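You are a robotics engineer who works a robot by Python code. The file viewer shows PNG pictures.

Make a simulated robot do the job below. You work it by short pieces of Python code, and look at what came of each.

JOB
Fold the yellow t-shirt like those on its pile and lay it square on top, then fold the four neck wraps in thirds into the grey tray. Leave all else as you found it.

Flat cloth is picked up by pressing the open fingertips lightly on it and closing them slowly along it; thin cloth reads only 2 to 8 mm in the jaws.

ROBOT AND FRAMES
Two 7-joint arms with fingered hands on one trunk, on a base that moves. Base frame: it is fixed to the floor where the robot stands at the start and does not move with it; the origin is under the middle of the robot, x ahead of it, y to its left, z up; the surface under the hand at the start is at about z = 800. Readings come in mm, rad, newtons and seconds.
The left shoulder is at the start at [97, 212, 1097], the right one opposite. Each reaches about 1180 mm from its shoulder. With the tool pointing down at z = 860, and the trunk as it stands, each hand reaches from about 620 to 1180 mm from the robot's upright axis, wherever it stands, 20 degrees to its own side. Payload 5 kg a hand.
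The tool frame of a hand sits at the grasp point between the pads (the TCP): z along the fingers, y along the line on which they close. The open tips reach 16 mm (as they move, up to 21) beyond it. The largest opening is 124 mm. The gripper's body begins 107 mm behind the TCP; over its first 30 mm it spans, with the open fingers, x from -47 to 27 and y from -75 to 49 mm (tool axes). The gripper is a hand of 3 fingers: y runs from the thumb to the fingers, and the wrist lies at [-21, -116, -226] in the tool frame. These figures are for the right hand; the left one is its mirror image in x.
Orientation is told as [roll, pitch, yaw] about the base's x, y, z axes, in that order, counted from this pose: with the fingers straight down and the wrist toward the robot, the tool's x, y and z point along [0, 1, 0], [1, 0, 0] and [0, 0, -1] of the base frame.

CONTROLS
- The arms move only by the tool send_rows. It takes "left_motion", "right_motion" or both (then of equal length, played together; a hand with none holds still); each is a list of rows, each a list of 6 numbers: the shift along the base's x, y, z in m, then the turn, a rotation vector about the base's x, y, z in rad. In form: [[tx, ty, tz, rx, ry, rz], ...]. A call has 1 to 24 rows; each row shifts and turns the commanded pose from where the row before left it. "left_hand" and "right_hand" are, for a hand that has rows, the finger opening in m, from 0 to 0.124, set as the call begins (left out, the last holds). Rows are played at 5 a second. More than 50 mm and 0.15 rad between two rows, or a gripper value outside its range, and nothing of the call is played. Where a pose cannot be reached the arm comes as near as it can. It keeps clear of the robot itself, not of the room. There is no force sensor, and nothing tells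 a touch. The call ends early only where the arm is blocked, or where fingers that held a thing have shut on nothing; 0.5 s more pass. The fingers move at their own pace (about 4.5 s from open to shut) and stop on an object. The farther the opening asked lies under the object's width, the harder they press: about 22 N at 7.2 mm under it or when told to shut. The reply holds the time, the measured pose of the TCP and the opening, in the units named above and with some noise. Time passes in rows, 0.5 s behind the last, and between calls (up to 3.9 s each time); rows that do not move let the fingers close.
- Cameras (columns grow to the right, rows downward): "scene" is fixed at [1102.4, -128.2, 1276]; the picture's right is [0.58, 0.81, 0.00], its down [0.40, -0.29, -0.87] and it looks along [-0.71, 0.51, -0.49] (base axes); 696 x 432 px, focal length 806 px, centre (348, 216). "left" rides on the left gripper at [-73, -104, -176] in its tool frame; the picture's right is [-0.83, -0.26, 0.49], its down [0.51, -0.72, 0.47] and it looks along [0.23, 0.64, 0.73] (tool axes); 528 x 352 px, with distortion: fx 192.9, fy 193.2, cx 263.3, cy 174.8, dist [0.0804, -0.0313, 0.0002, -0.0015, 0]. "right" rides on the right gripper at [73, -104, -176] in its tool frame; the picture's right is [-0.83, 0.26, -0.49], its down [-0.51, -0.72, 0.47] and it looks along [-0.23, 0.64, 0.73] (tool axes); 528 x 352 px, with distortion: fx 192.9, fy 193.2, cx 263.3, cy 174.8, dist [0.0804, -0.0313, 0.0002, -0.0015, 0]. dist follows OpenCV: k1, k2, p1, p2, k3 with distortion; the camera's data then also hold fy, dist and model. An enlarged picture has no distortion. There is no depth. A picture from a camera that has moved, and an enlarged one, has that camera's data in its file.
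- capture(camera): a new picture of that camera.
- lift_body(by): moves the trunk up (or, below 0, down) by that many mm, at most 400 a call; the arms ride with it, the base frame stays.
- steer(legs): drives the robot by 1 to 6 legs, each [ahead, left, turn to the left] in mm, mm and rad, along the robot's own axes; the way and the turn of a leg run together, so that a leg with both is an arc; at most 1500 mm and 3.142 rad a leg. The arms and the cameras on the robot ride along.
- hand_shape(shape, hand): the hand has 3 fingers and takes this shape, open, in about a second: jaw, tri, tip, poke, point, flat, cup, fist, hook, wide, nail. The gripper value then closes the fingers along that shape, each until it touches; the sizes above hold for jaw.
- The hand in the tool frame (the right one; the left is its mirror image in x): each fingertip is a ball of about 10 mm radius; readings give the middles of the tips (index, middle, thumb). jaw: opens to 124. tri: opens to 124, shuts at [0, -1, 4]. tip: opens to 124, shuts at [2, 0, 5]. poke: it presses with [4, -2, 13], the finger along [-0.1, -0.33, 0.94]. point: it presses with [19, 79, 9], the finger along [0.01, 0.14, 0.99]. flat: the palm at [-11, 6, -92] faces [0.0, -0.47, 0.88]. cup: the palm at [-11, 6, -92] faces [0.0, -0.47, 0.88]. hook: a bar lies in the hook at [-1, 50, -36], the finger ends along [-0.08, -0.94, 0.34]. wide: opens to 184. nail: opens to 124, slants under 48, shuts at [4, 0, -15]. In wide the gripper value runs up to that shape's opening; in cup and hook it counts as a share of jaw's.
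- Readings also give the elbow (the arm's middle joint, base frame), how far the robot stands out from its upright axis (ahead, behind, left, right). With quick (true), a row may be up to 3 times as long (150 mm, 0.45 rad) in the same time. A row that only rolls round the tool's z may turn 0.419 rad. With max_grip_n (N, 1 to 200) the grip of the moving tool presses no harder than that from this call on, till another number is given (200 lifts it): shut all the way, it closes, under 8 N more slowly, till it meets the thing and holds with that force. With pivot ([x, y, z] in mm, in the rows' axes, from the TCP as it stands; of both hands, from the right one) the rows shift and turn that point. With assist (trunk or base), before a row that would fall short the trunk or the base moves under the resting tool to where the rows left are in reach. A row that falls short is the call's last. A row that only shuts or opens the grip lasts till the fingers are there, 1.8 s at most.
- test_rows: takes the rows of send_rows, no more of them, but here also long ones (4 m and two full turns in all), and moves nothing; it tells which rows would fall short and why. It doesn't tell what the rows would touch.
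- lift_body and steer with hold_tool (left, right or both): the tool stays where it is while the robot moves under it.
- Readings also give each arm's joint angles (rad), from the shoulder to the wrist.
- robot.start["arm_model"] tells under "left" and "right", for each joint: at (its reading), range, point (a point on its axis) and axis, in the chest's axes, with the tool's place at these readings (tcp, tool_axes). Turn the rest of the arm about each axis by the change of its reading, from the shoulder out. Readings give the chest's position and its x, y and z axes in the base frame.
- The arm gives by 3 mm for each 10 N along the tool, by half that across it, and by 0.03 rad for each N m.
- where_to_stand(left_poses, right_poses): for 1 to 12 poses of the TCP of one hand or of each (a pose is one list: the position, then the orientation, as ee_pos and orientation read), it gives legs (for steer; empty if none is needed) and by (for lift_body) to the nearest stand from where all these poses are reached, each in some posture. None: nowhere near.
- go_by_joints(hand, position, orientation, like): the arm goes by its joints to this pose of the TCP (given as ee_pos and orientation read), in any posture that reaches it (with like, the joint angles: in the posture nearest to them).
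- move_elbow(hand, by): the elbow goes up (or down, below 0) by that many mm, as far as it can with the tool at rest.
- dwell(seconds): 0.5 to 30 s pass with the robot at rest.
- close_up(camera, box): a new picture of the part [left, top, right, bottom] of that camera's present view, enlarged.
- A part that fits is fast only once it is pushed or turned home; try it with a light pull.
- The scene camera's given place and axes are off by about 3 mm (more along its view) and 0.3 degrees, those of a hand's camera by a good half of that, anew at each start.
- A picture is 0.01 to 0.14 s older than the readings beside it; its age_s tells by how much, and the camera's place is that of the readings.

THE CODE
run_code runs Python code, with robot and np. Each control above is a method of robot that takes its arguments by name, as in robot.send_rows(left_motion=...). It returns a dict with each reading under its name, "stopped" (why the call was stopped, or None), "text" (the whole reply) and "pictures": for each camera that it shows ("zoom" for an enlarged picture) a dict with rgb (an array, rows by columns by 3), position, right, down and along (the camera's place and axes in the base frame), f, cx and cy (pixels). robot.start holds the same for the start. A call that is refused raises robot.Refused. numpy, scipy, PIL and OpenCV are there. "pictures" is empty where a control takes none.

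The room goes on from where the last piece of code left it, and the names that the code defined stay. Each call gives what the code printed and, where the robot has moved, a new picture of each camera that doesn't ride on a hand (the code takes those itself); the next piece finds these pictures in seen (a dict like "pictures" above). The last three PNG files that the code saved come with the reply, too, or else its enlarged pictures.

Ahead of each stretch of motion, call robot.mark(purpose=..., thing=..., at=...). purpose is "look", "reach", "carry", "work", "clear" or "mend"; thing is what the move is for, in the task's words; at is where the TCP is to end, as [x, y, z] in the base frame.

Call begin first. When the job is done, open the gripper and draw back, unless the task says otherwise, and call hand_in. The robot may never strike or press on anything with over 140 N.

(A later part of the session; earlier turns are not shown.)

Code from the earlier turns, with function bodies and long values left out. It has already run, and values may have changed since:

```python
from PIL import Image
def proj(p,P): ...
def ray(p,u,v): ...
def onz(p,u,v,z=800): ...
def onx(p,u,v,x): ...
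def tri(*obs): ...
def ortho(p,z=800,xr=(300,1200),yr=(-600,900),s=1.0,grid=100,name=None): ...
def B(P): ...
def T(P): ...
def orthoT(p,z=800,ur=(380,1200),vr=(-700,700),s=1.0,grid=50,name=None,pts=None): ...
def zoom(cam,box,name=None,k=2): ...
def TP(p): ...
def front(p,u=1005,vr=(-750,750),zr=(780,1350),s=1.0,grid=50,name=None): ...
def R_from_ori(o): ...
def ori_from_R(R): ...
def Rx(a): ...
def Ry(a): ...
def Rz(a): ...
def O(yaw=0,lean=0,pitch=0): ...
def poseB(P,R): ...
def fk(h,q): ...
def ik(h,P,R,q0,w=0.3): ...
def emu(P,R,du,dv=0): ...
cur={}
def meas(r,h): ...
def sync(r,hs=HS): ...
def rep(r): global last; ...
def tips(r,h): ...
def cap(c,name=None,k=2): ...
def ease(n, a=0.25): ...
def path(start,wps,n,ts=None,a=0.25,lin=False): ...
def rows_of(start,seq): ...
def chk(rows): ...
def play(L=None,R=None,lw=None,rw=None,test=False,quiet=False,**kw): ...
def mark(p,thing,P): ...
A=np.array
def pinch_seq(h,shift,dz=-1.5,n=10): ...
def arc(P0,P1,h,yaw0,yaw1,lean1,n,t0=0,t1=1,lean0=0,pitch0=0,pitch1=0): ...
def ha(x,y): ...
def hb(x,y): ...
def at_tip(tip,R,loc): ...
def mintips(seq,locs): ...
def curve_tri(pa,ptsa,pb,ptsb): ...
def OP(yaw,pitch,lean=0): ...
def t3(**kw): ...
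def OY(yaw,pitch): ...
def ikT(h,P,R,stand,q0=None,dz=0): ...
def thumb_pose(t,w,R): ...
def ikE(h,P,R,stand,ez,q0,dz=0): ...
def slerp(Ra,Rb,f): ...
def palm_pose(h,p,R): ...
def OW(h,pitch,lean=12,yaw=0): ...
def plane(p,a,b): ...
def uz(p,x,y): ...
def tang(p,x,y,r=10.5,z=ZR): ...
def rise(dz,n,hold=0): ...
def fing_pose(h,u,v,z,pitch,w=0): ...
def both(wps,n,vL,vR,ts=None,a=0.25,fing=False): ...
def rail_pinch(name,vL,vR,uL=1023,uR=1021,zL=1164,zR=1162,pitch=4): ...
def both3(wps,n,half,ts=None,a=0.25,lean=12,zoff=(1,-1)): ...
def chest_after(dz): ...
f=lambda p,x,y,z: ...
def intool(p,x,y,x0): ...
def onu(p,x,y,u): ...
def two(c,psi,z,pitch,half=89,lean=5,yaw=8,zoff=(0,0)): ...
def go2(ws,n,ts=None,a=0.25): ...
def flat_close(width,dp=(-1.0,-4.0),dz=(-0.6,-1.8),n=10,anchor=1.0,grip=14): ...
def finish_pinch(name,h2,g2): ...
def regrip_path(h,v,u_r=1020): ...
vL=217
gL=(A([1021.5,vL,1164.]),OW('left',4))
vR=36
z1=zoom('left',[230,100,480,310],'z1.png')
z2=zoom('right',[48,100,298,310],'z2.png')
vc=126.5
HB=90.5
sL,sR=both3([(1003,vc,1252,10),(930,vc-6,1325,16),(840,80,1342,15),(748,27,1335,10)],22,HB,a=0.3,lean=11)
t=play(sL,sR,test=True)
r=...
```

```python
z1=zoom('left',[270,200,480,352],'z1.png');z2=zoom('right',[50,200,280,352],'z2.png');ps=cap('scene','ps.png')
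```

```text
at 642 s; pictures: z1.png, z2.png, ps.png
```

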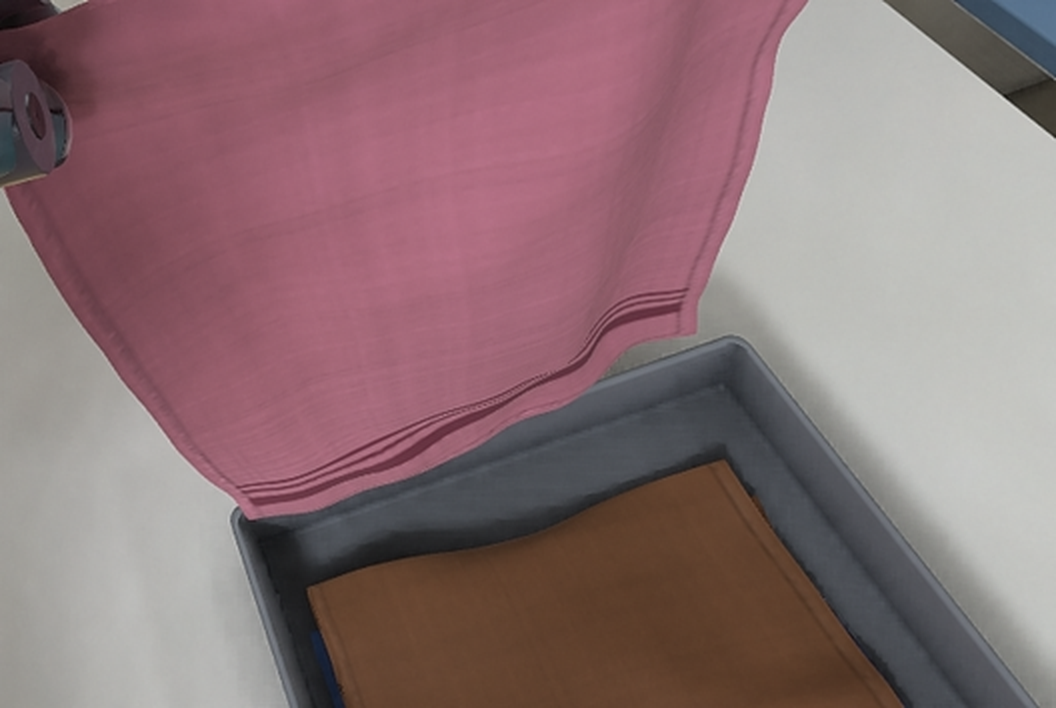

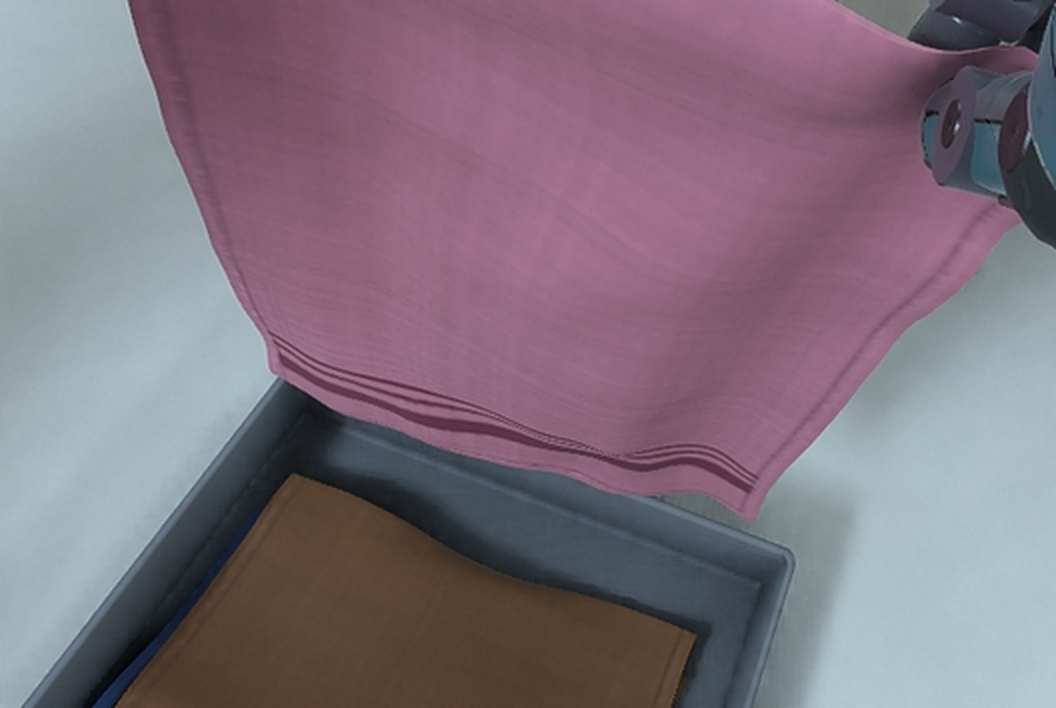

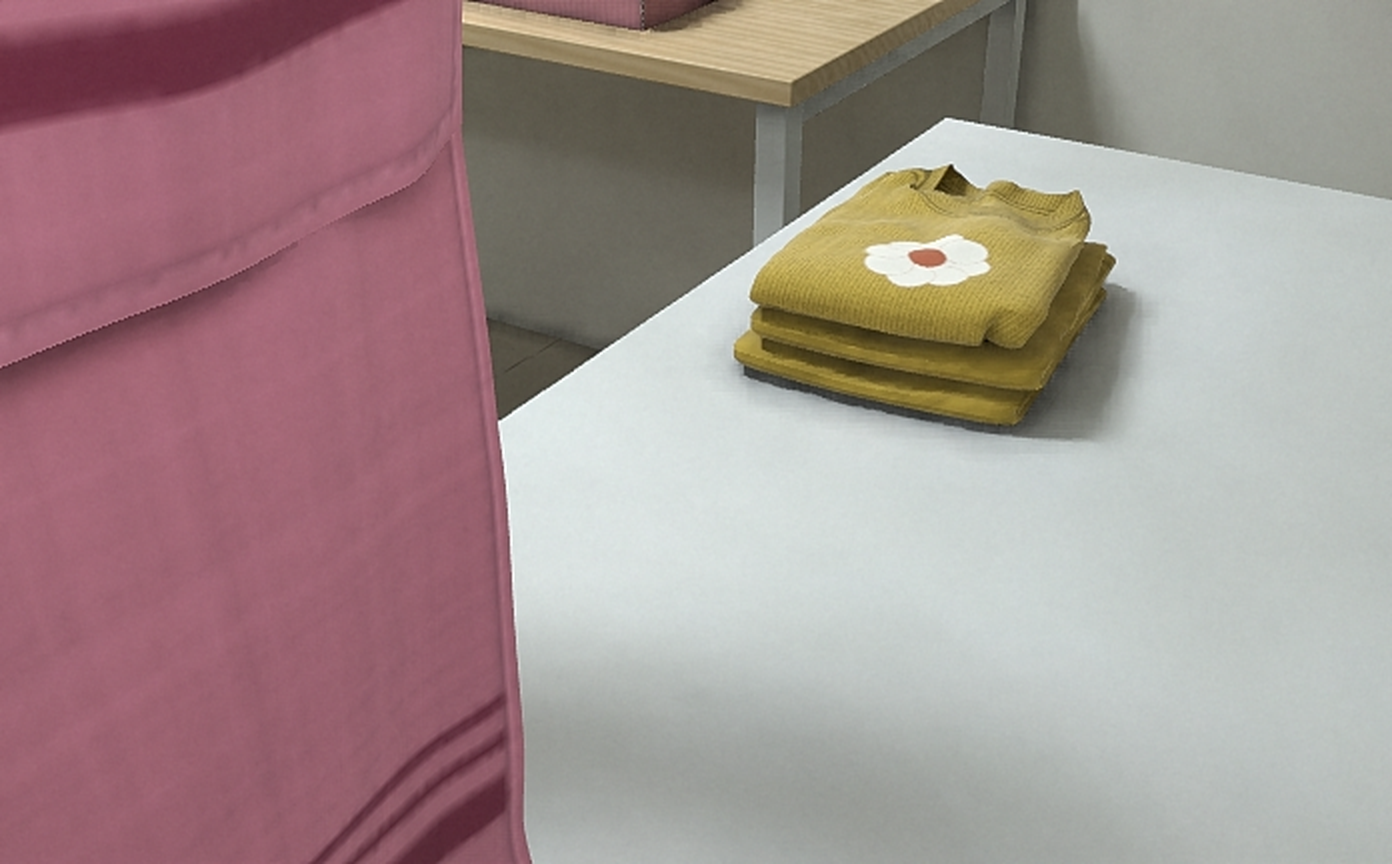

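```python
print('hem L',t3(z1=(246,520),z2=(271,372)),'hem R',t3(z1=(696,333),z2=(751,522)))
print('stripe L',t3(ps=(506,795),z1=(244,495)),t3(ps=(506,795),z2=(279,356)),t3(z1=(244,495),z2=(279,356)),'R',t3(z1=(685,306),z2=(753,488)))
print('flap L',[onu(ps,453,138,u) for u in (740,750,760)],'mid',[onu(ps,2,368,u) for u in (745,755,765)])
print('brown L',t3(z1=(307,589),z2=(294,474)),'R',t3(z1=(725,461),z2=(697,636)),'tray R',t3(z1=(738,337),z2=(792,553)))
print(f(z1,307,589,832),f(z2,294,474,832),f(z1,725,461,832),f(z2,697,636,832),f(z1,232,513,869),f(z1,738,337,869),f(z2,792,553,869))
```

```text
hem L (array([ 738., -281.,  960.]), [2.7, 2.7]) hem R (array([ 755., -516.,  944.]), [1.4, 1.4])
stripe L (array([ 747., -287.,  971.]), [2.3, 2.3]) (array([ 741., -282.,  964.]), [1.1, 1.1]) (array([ 740., -288.,  986.]), [4.1, 4.1]) R (array([ 756., -506.,  986.]), [0.4, 0.4])
flap L [array([ 740., -284., 1156.]), array([ 750., -295., 1161.]), array([ 760., -307., 1167.])] mid [array([ 745., -407., 1154.]), array([ 755., -414., 1160.]), array([ 765., -420., 1165.])]
brown L (array([ 728., -288.,  837.]), [2.6, 2.6]) R (array([ 725., -523.,  826.]), [1.6, 1.6]) tray R (array([ 763., -551.,  884.]), [0.9, 0.9])
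[ 731. -287.  832.] [ 726. -287.  832.] [ 726. -522.  832.] [ 723. -523.  832.] [ 768. -265.  869.] [ 767. -556.  869.] [ 765. -553.  869.]
at 642 s; pictures: none, as the robot has not moved
```

```python
vc=-400
sL,sR=both3([(734,vc,1268,8),(717,vc,1235,7),(675,vc,1222,5),(618,vc,1200,3),(560,vc,1125,1),(503,vc,1035,-1)],33,HB,a=0.15,lean=9,ts=[70,112,165,232,322,425])
t=play(sL,sR,test=True)
if 'every row' in t['text']:
    mark('carry','pink neck wrap: lay its first third into the grey tray',sL[-1][0])
    r=play(sL,sR)
    pl=cap('left');pr=cap('right')
    z1=zoom('left',[245,110,465,290],'z1.png');z2=zoom('right',[60,110,280,290],'z2.png')
    Image.fromarray(np.hstack([orthoT(pl,838,(440,800),(-590,-220),2.0),orthoT(pr,838,(440,800),(-590,-220),2.0)])).save('o.png')
```

```text
{'left': (np.float64(16.3), np.float64(0.01)), 'right': (np.float64(16.3), np.float64(0.011))}
every row is in reach
left fingertips at the last pose, as now bent (base frame): [[595.0, -93.0, 1032.0], [580.0, -72.0, 1029.0], [574.0, -91.0, 1032.0]]
right fingertips at the last pose, as now bent (base frame): [[657.0, -242.0, 1031.0], [667.0, -264.0, 1028.0], [646.0, -258.0, 1032.0]]
t 654.0 stopped: None
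  left [ 502.7 -308.2 1036.6] err [-0.3  1.3  0.6] [ 0.1  0.1 -0.1] w 0.0 elb [ 349.  182. 1183.] q [ 2.41  0.89 -1.37  2.41  1.33 -1.55  1.56]
  right [ 502.8 -489.  1034.7] err [-0.2  1.5  0.7] [-0.  -0.2 -0.2] w 0.0 elb [ 348. -962. 1114.] q [ 2.17  0.95 -1.1   2.44  1.29 -1.68  1.48]
at 656 s; pictures: scene, z1.png, z2.png, o.png
```

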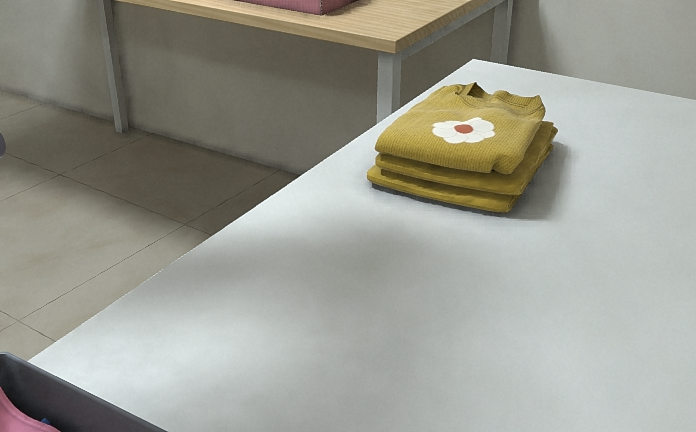

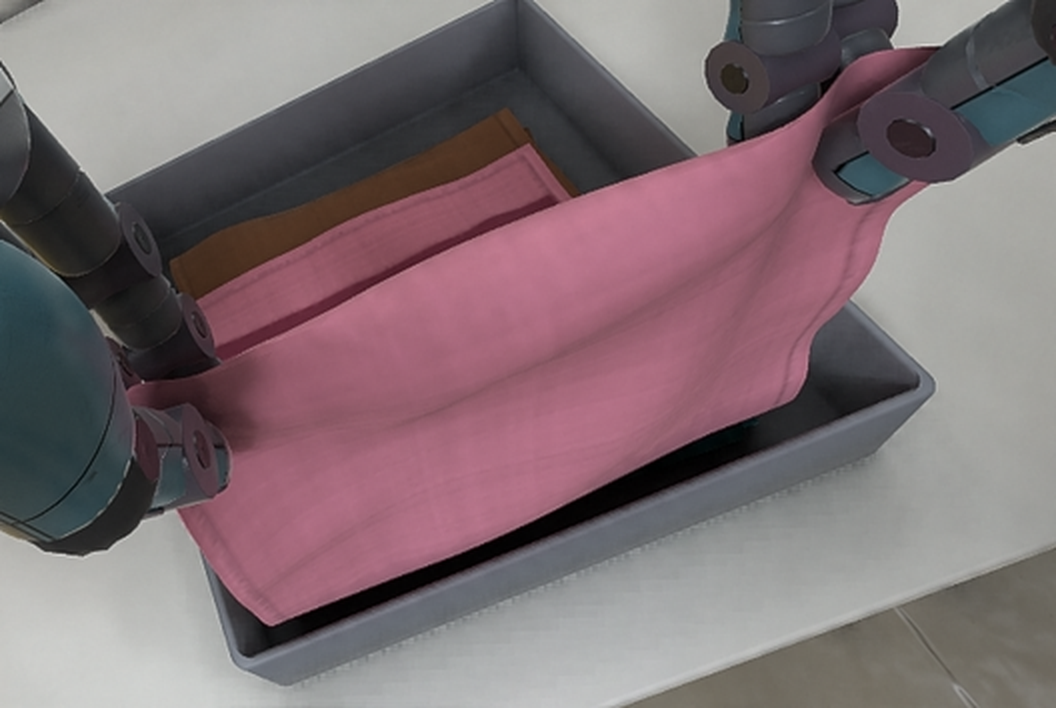

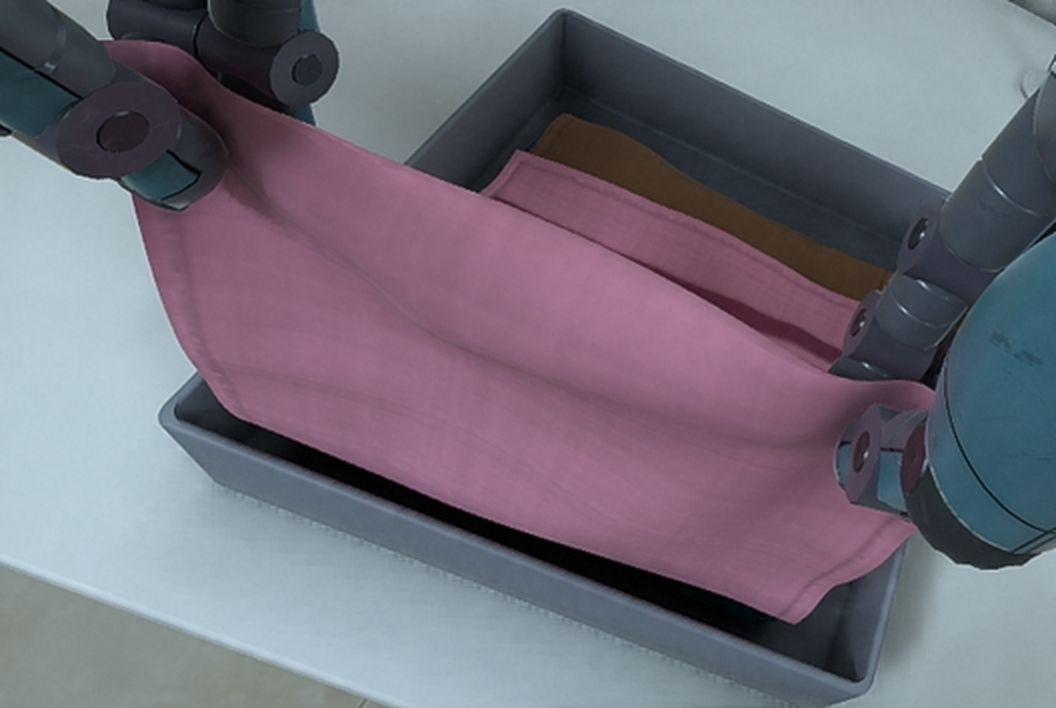

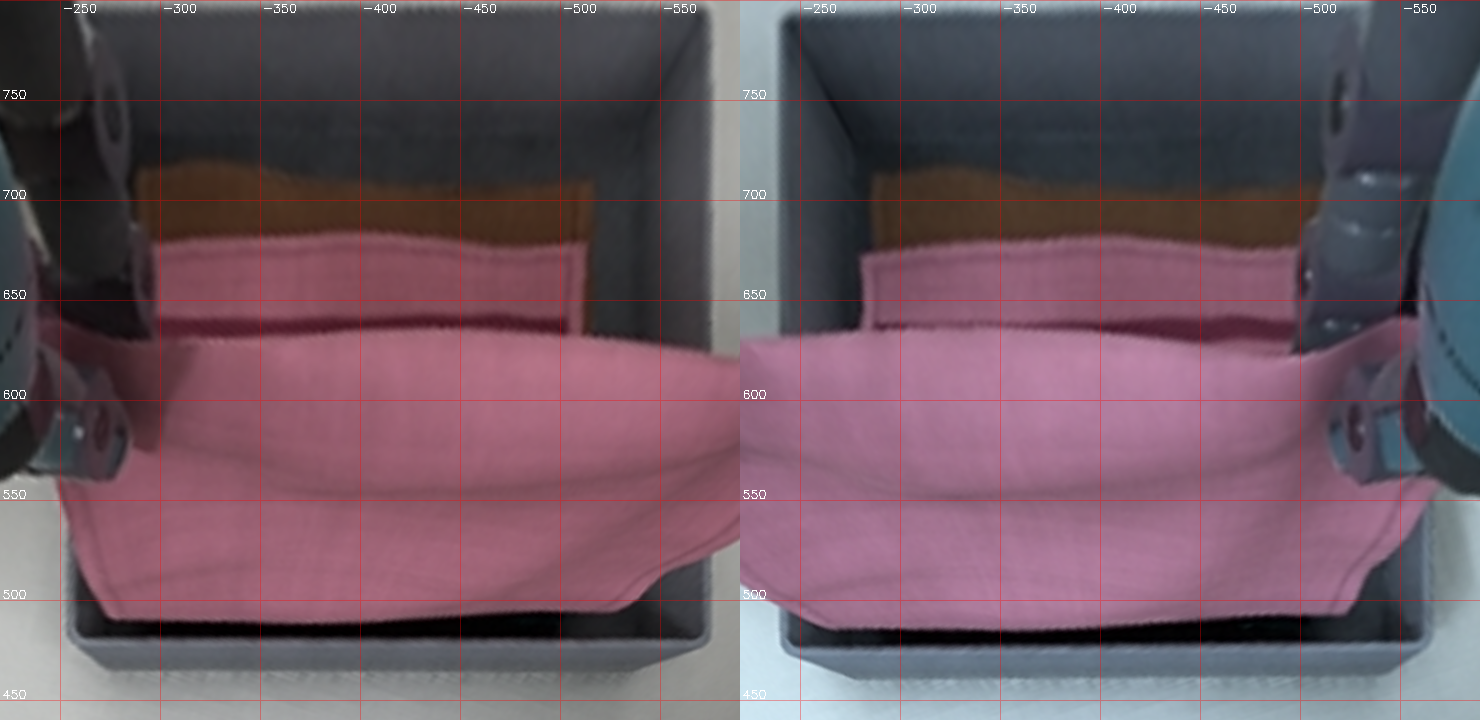

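```python
vc=-401
sL,sR=both3([(518,vc,1021,-2),(542,vc,1005,-3),(592,vc,961,-6),(650,vc,904,-10),(693,vc,859,-13)],22,HB,a=0.18,lean=9)
t=play(sL,sR,test=True)
if 'every row' in t['text']:
    mark('work','pink neck wrap: fold it in thirds into the grey tray',sL[-1][0])
    r=play(sL,sR)
    pl=cap('left','pl.png');pr=cap('right','pr.png')
    Image.fromarray(np.hstack([orthoT(pl,842,(440,800),(-590,-220),2.0),orthoT(pr,842,(440,800),(-590,-220),2.0)])).save('o.png')
```

```text
{'left': (np.float64(13.6), np.float64(0.012)), 'right': (np.float64(13.6), np.float64(0.012))}
every row is in reach
left fingertips at the last pose, as now bent (base frame): [[769.0, -20.0, 855.0], [754.0, 1.0, 853.0], [749.0, -18.0, 859.0]]
right fingertips at the last pose, as now bent (base frame): [[831.0, -169.0, 854.0], [841.0, -191.0, 851.0], [821.0, -184.0, 859.0]]
t 665.1 stopped: None
  left [ 693.  -309.5  860.8] err [-0.   1.   0.8] [-0.2 -0.3  0.2] w 0.0 elb [ 407.  132. 1092.] q [ 2.15  0.75 -1.54  1.89  1.21 -1.29  1.25]
  right [ 692.9 -490.6  858.4] err [-0.1  0.9  0.4] [-0.  -0.3 -0. ] w 0.0 elb [ 390. -914. 1027.] q [ 1.94  0.81 -1.27  1.91  1.14 -1.42  1.14]
at 665 s; pictures: scene, pl.png, pr.png, o.png
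```

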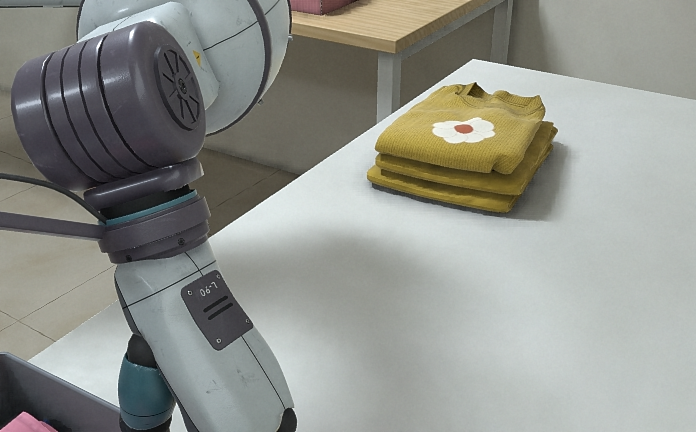

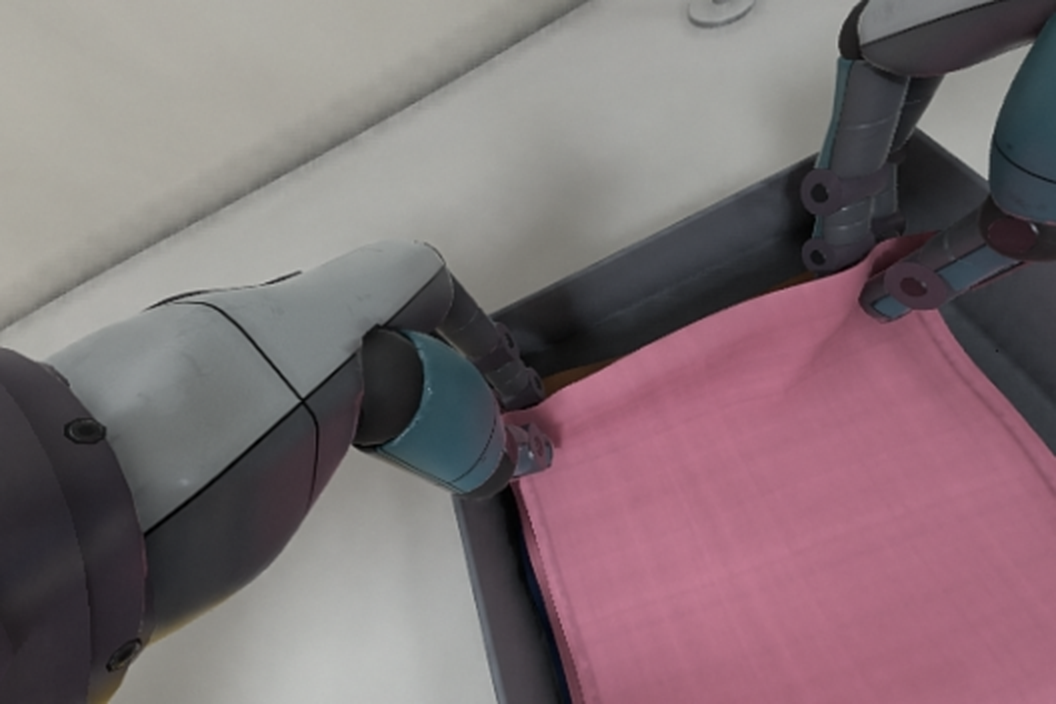

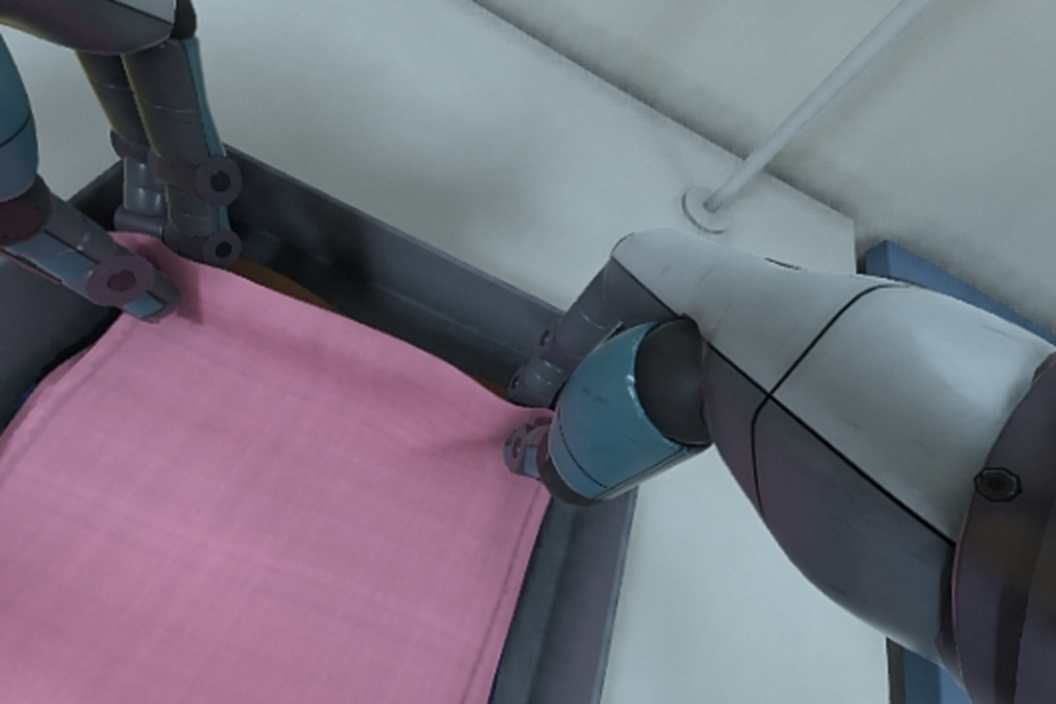

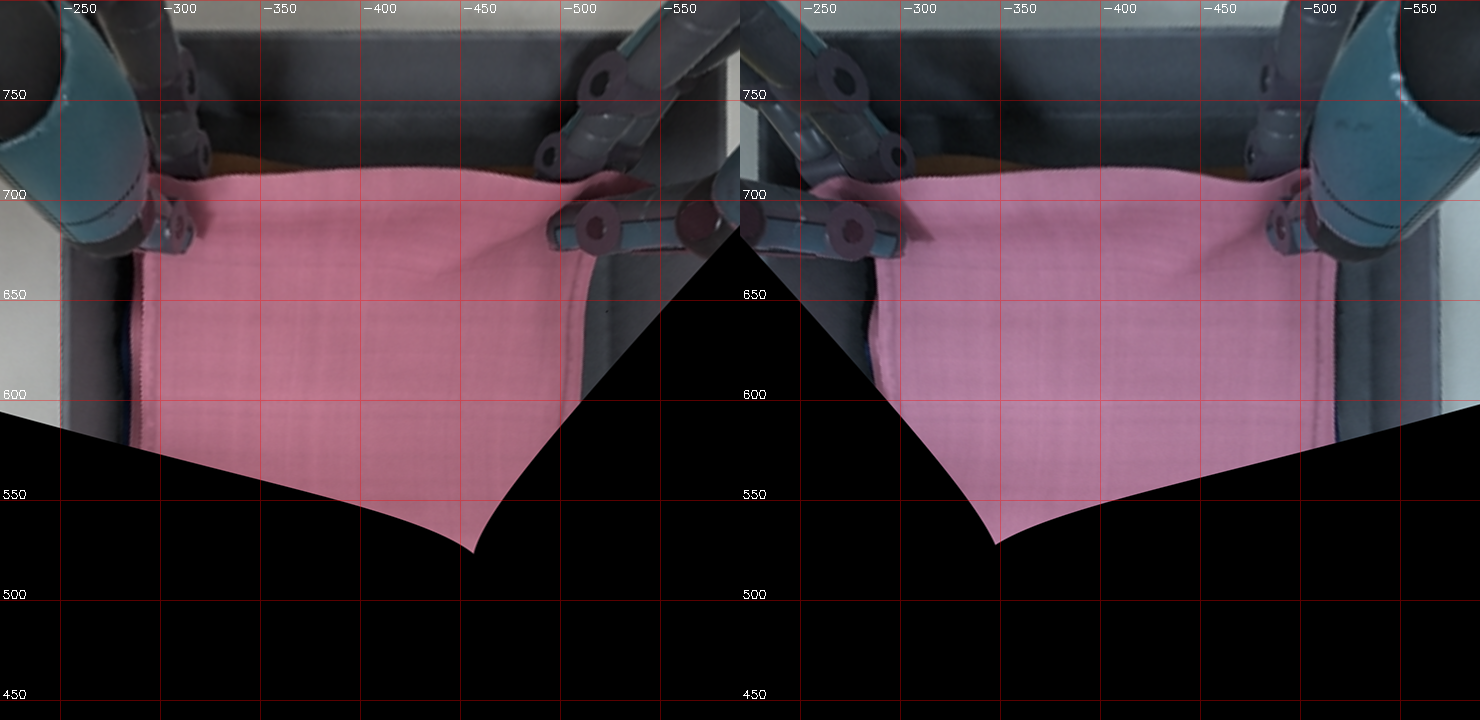

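```python
sL,sR=both3([(695,vc,861,-9),(701,vc,863,0),(701,vc,900,0),(690,vc,1030,-14)],18,HB,ts=[3,6.5,10,18],a=0.05,lean=9)
mark('clear','pink neck wrap: let go in the grey tray',sL[-1][0])
r=play(sL,sR,lw=26,rw=26)
pl=cap('left','pl.png');pr=cap('right','pr.png')
Image.fromarray(np.hstack([orthoT(pl,840,(440,800),(-590,-220),2.0),orthoT(pr,840,(440,800),(-590,-220),2.0)])).save('o.png')
z1=zoom('left',[250,150,528,352],'z1.png');z2=zoom('right',[0,150,278,352],'z2.png')
```

```text
t 669.4 stopped: None
  left [ 690.5 -309.9 1031.6] err [0.5 0.6 0.6] [-0.1  0.1 -0.2] w 26.4 elb [ 412.  117. 1170.] q [ 2.35  0.71 -1.42  1.81  1.45 -1.49  1.16]
  right [ 689.8 -490.2 1030.1] err [-0.2  1.3  1.1] [-0.   0.1 -0.1] w 25.7 elb [ 414. -896. 1106.] q [ 2.16  0.76 -1.17  1.84  1.35 -1.64  1.1 ]
at 669 s; pictures: scene, o.png, z1.png, z2.png
```

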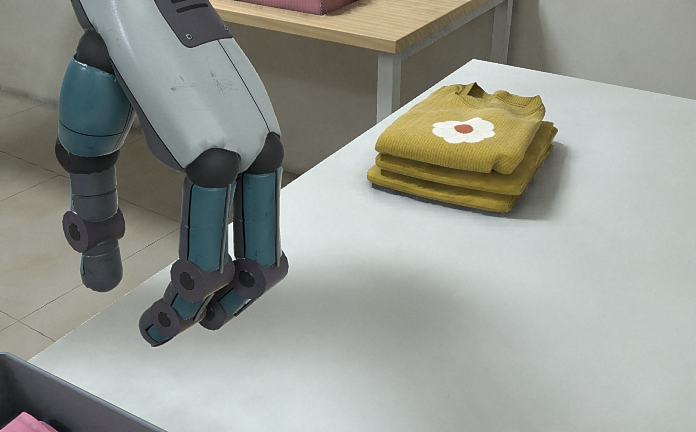

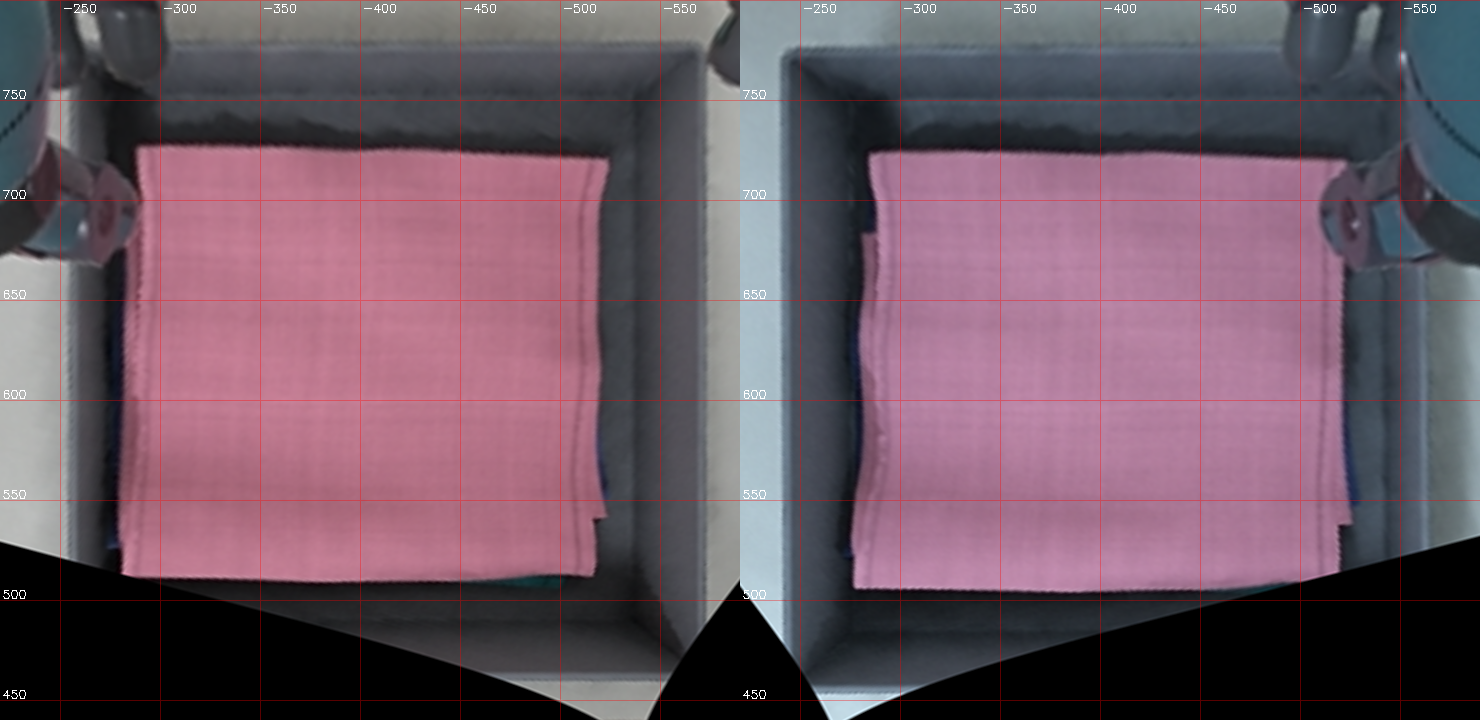

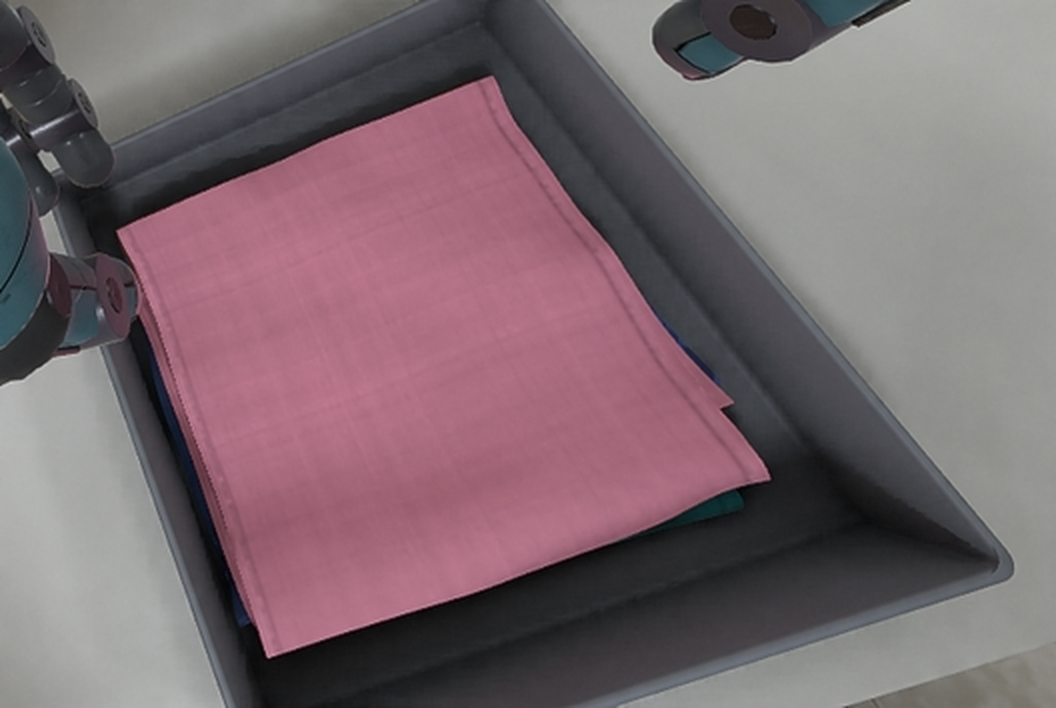

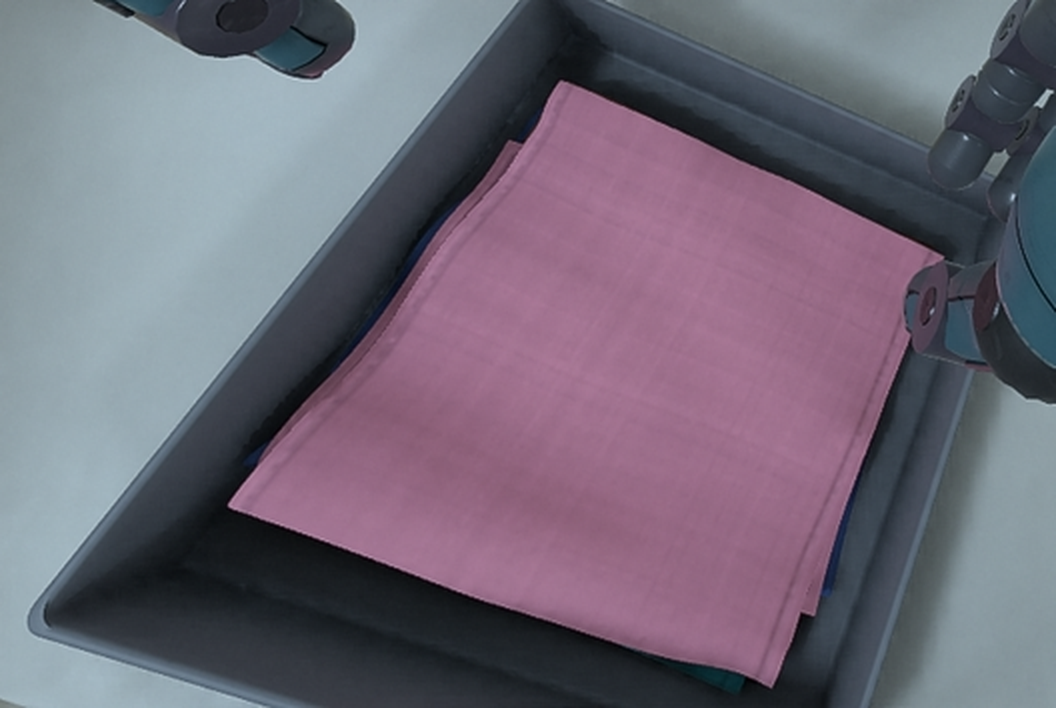

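```python
z3=zoom('scene',[345,65,585,225],'z3.png')
print('tray near corners',f(z2,30,625,869),f(z1,1012,574,869))
print('pink corners',t3(z1=(268,658),z2=(229,506)),t3(z1=(770,479),z2=(773,687)),t3(z1=(117,232),z2=(560,81)),t3(z1=(493,76),z2=(943,256)))
ps=cap('scene');orthoT(ps,872,(400,800),(50,500),2.0,name='o.png')
pl=cap('left','pl.png')
```

```text
tray near corners [ 468. -261.  869.] [ 473. -553.  869.]
pink corners (array([ 513., -284.,  853.]), [2.4, 2.4]) (array([ 505., -523.,  825.]), [1.5, 1.5]) (array([ 720., -292.,  855.]), [1.1, 1.1]) (array([ 718., -523.,  843.]), [0.3, 0.3])
at 669 s; pictures: z3.png, o.png, pl.png
```

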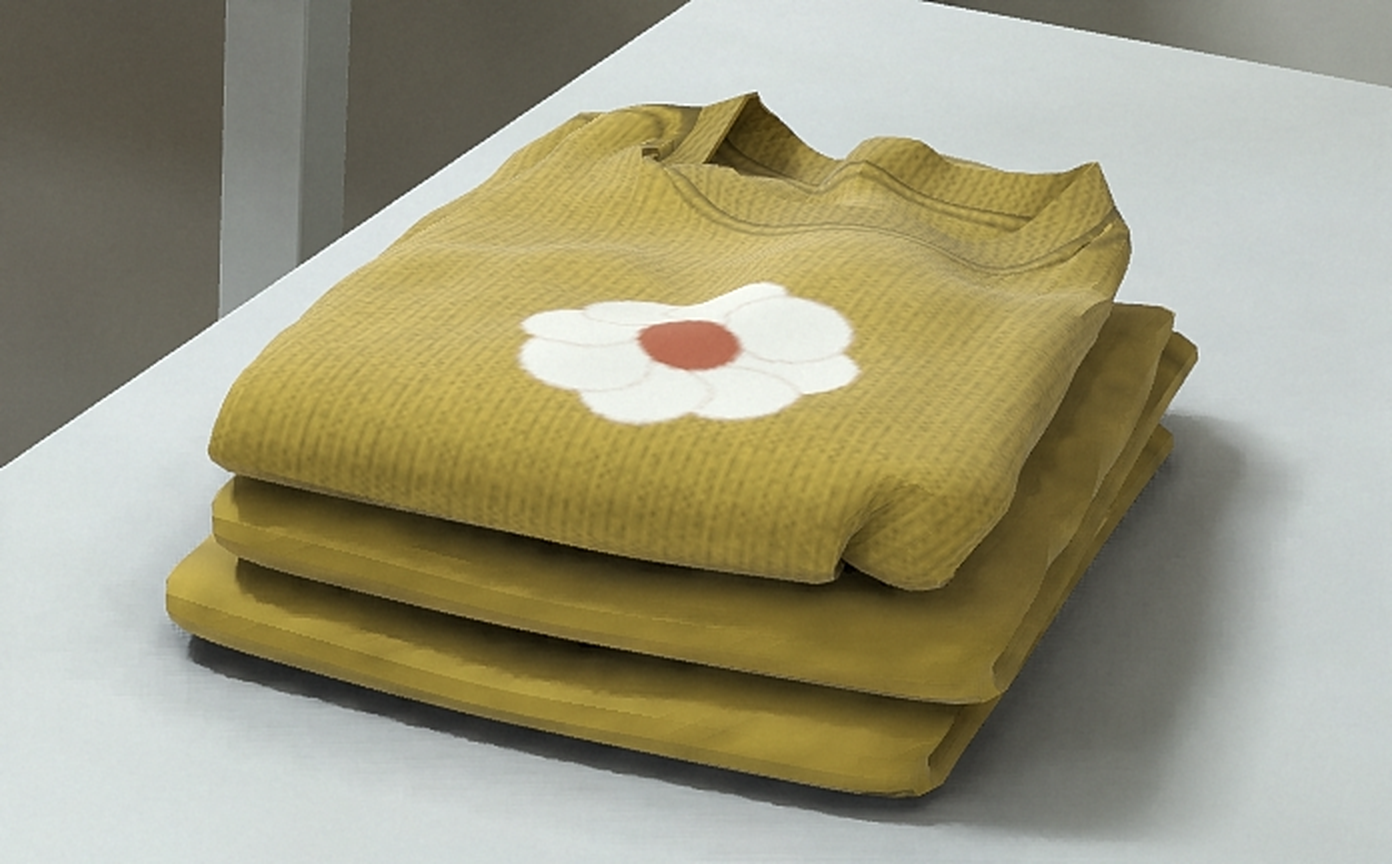

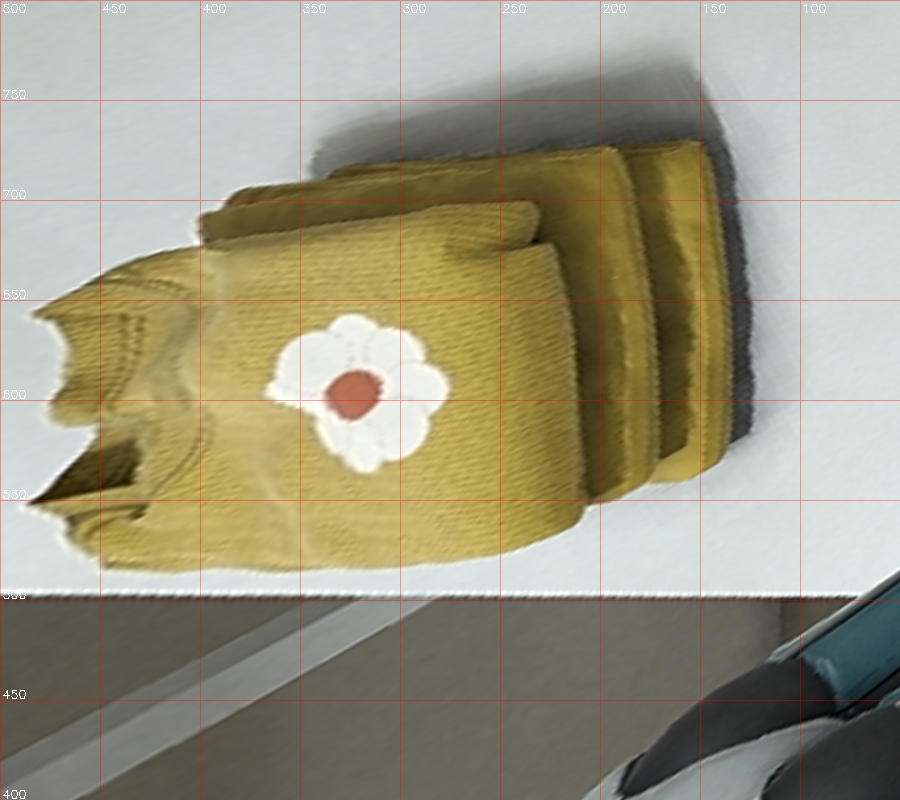

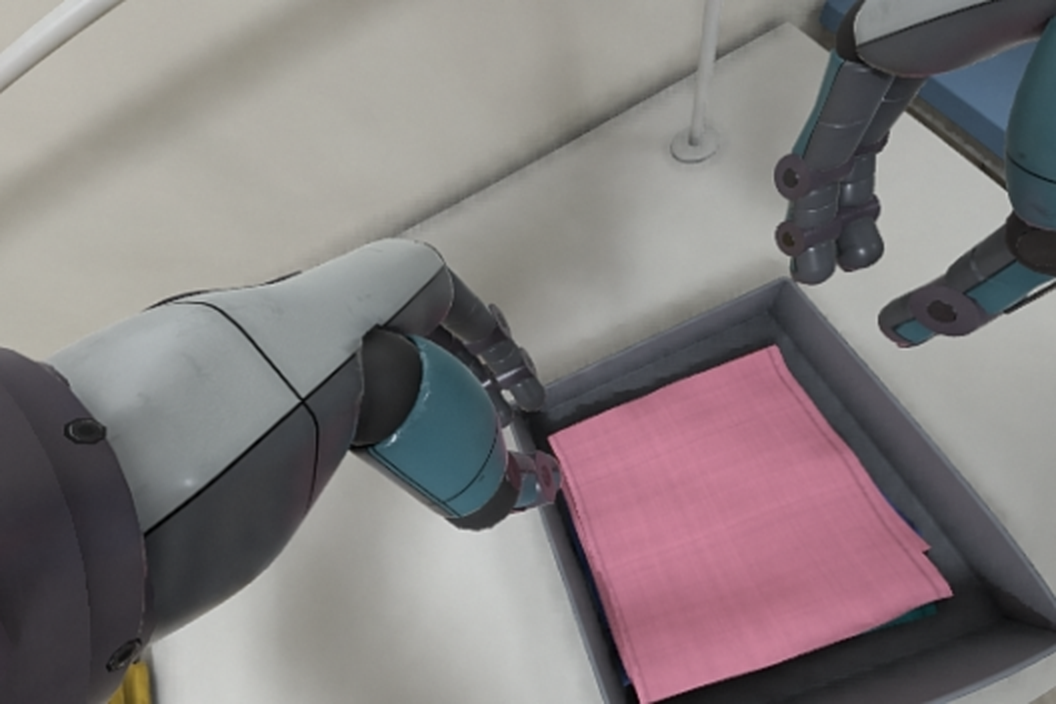

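Request:
hand_in()

```text
Handed in.
```

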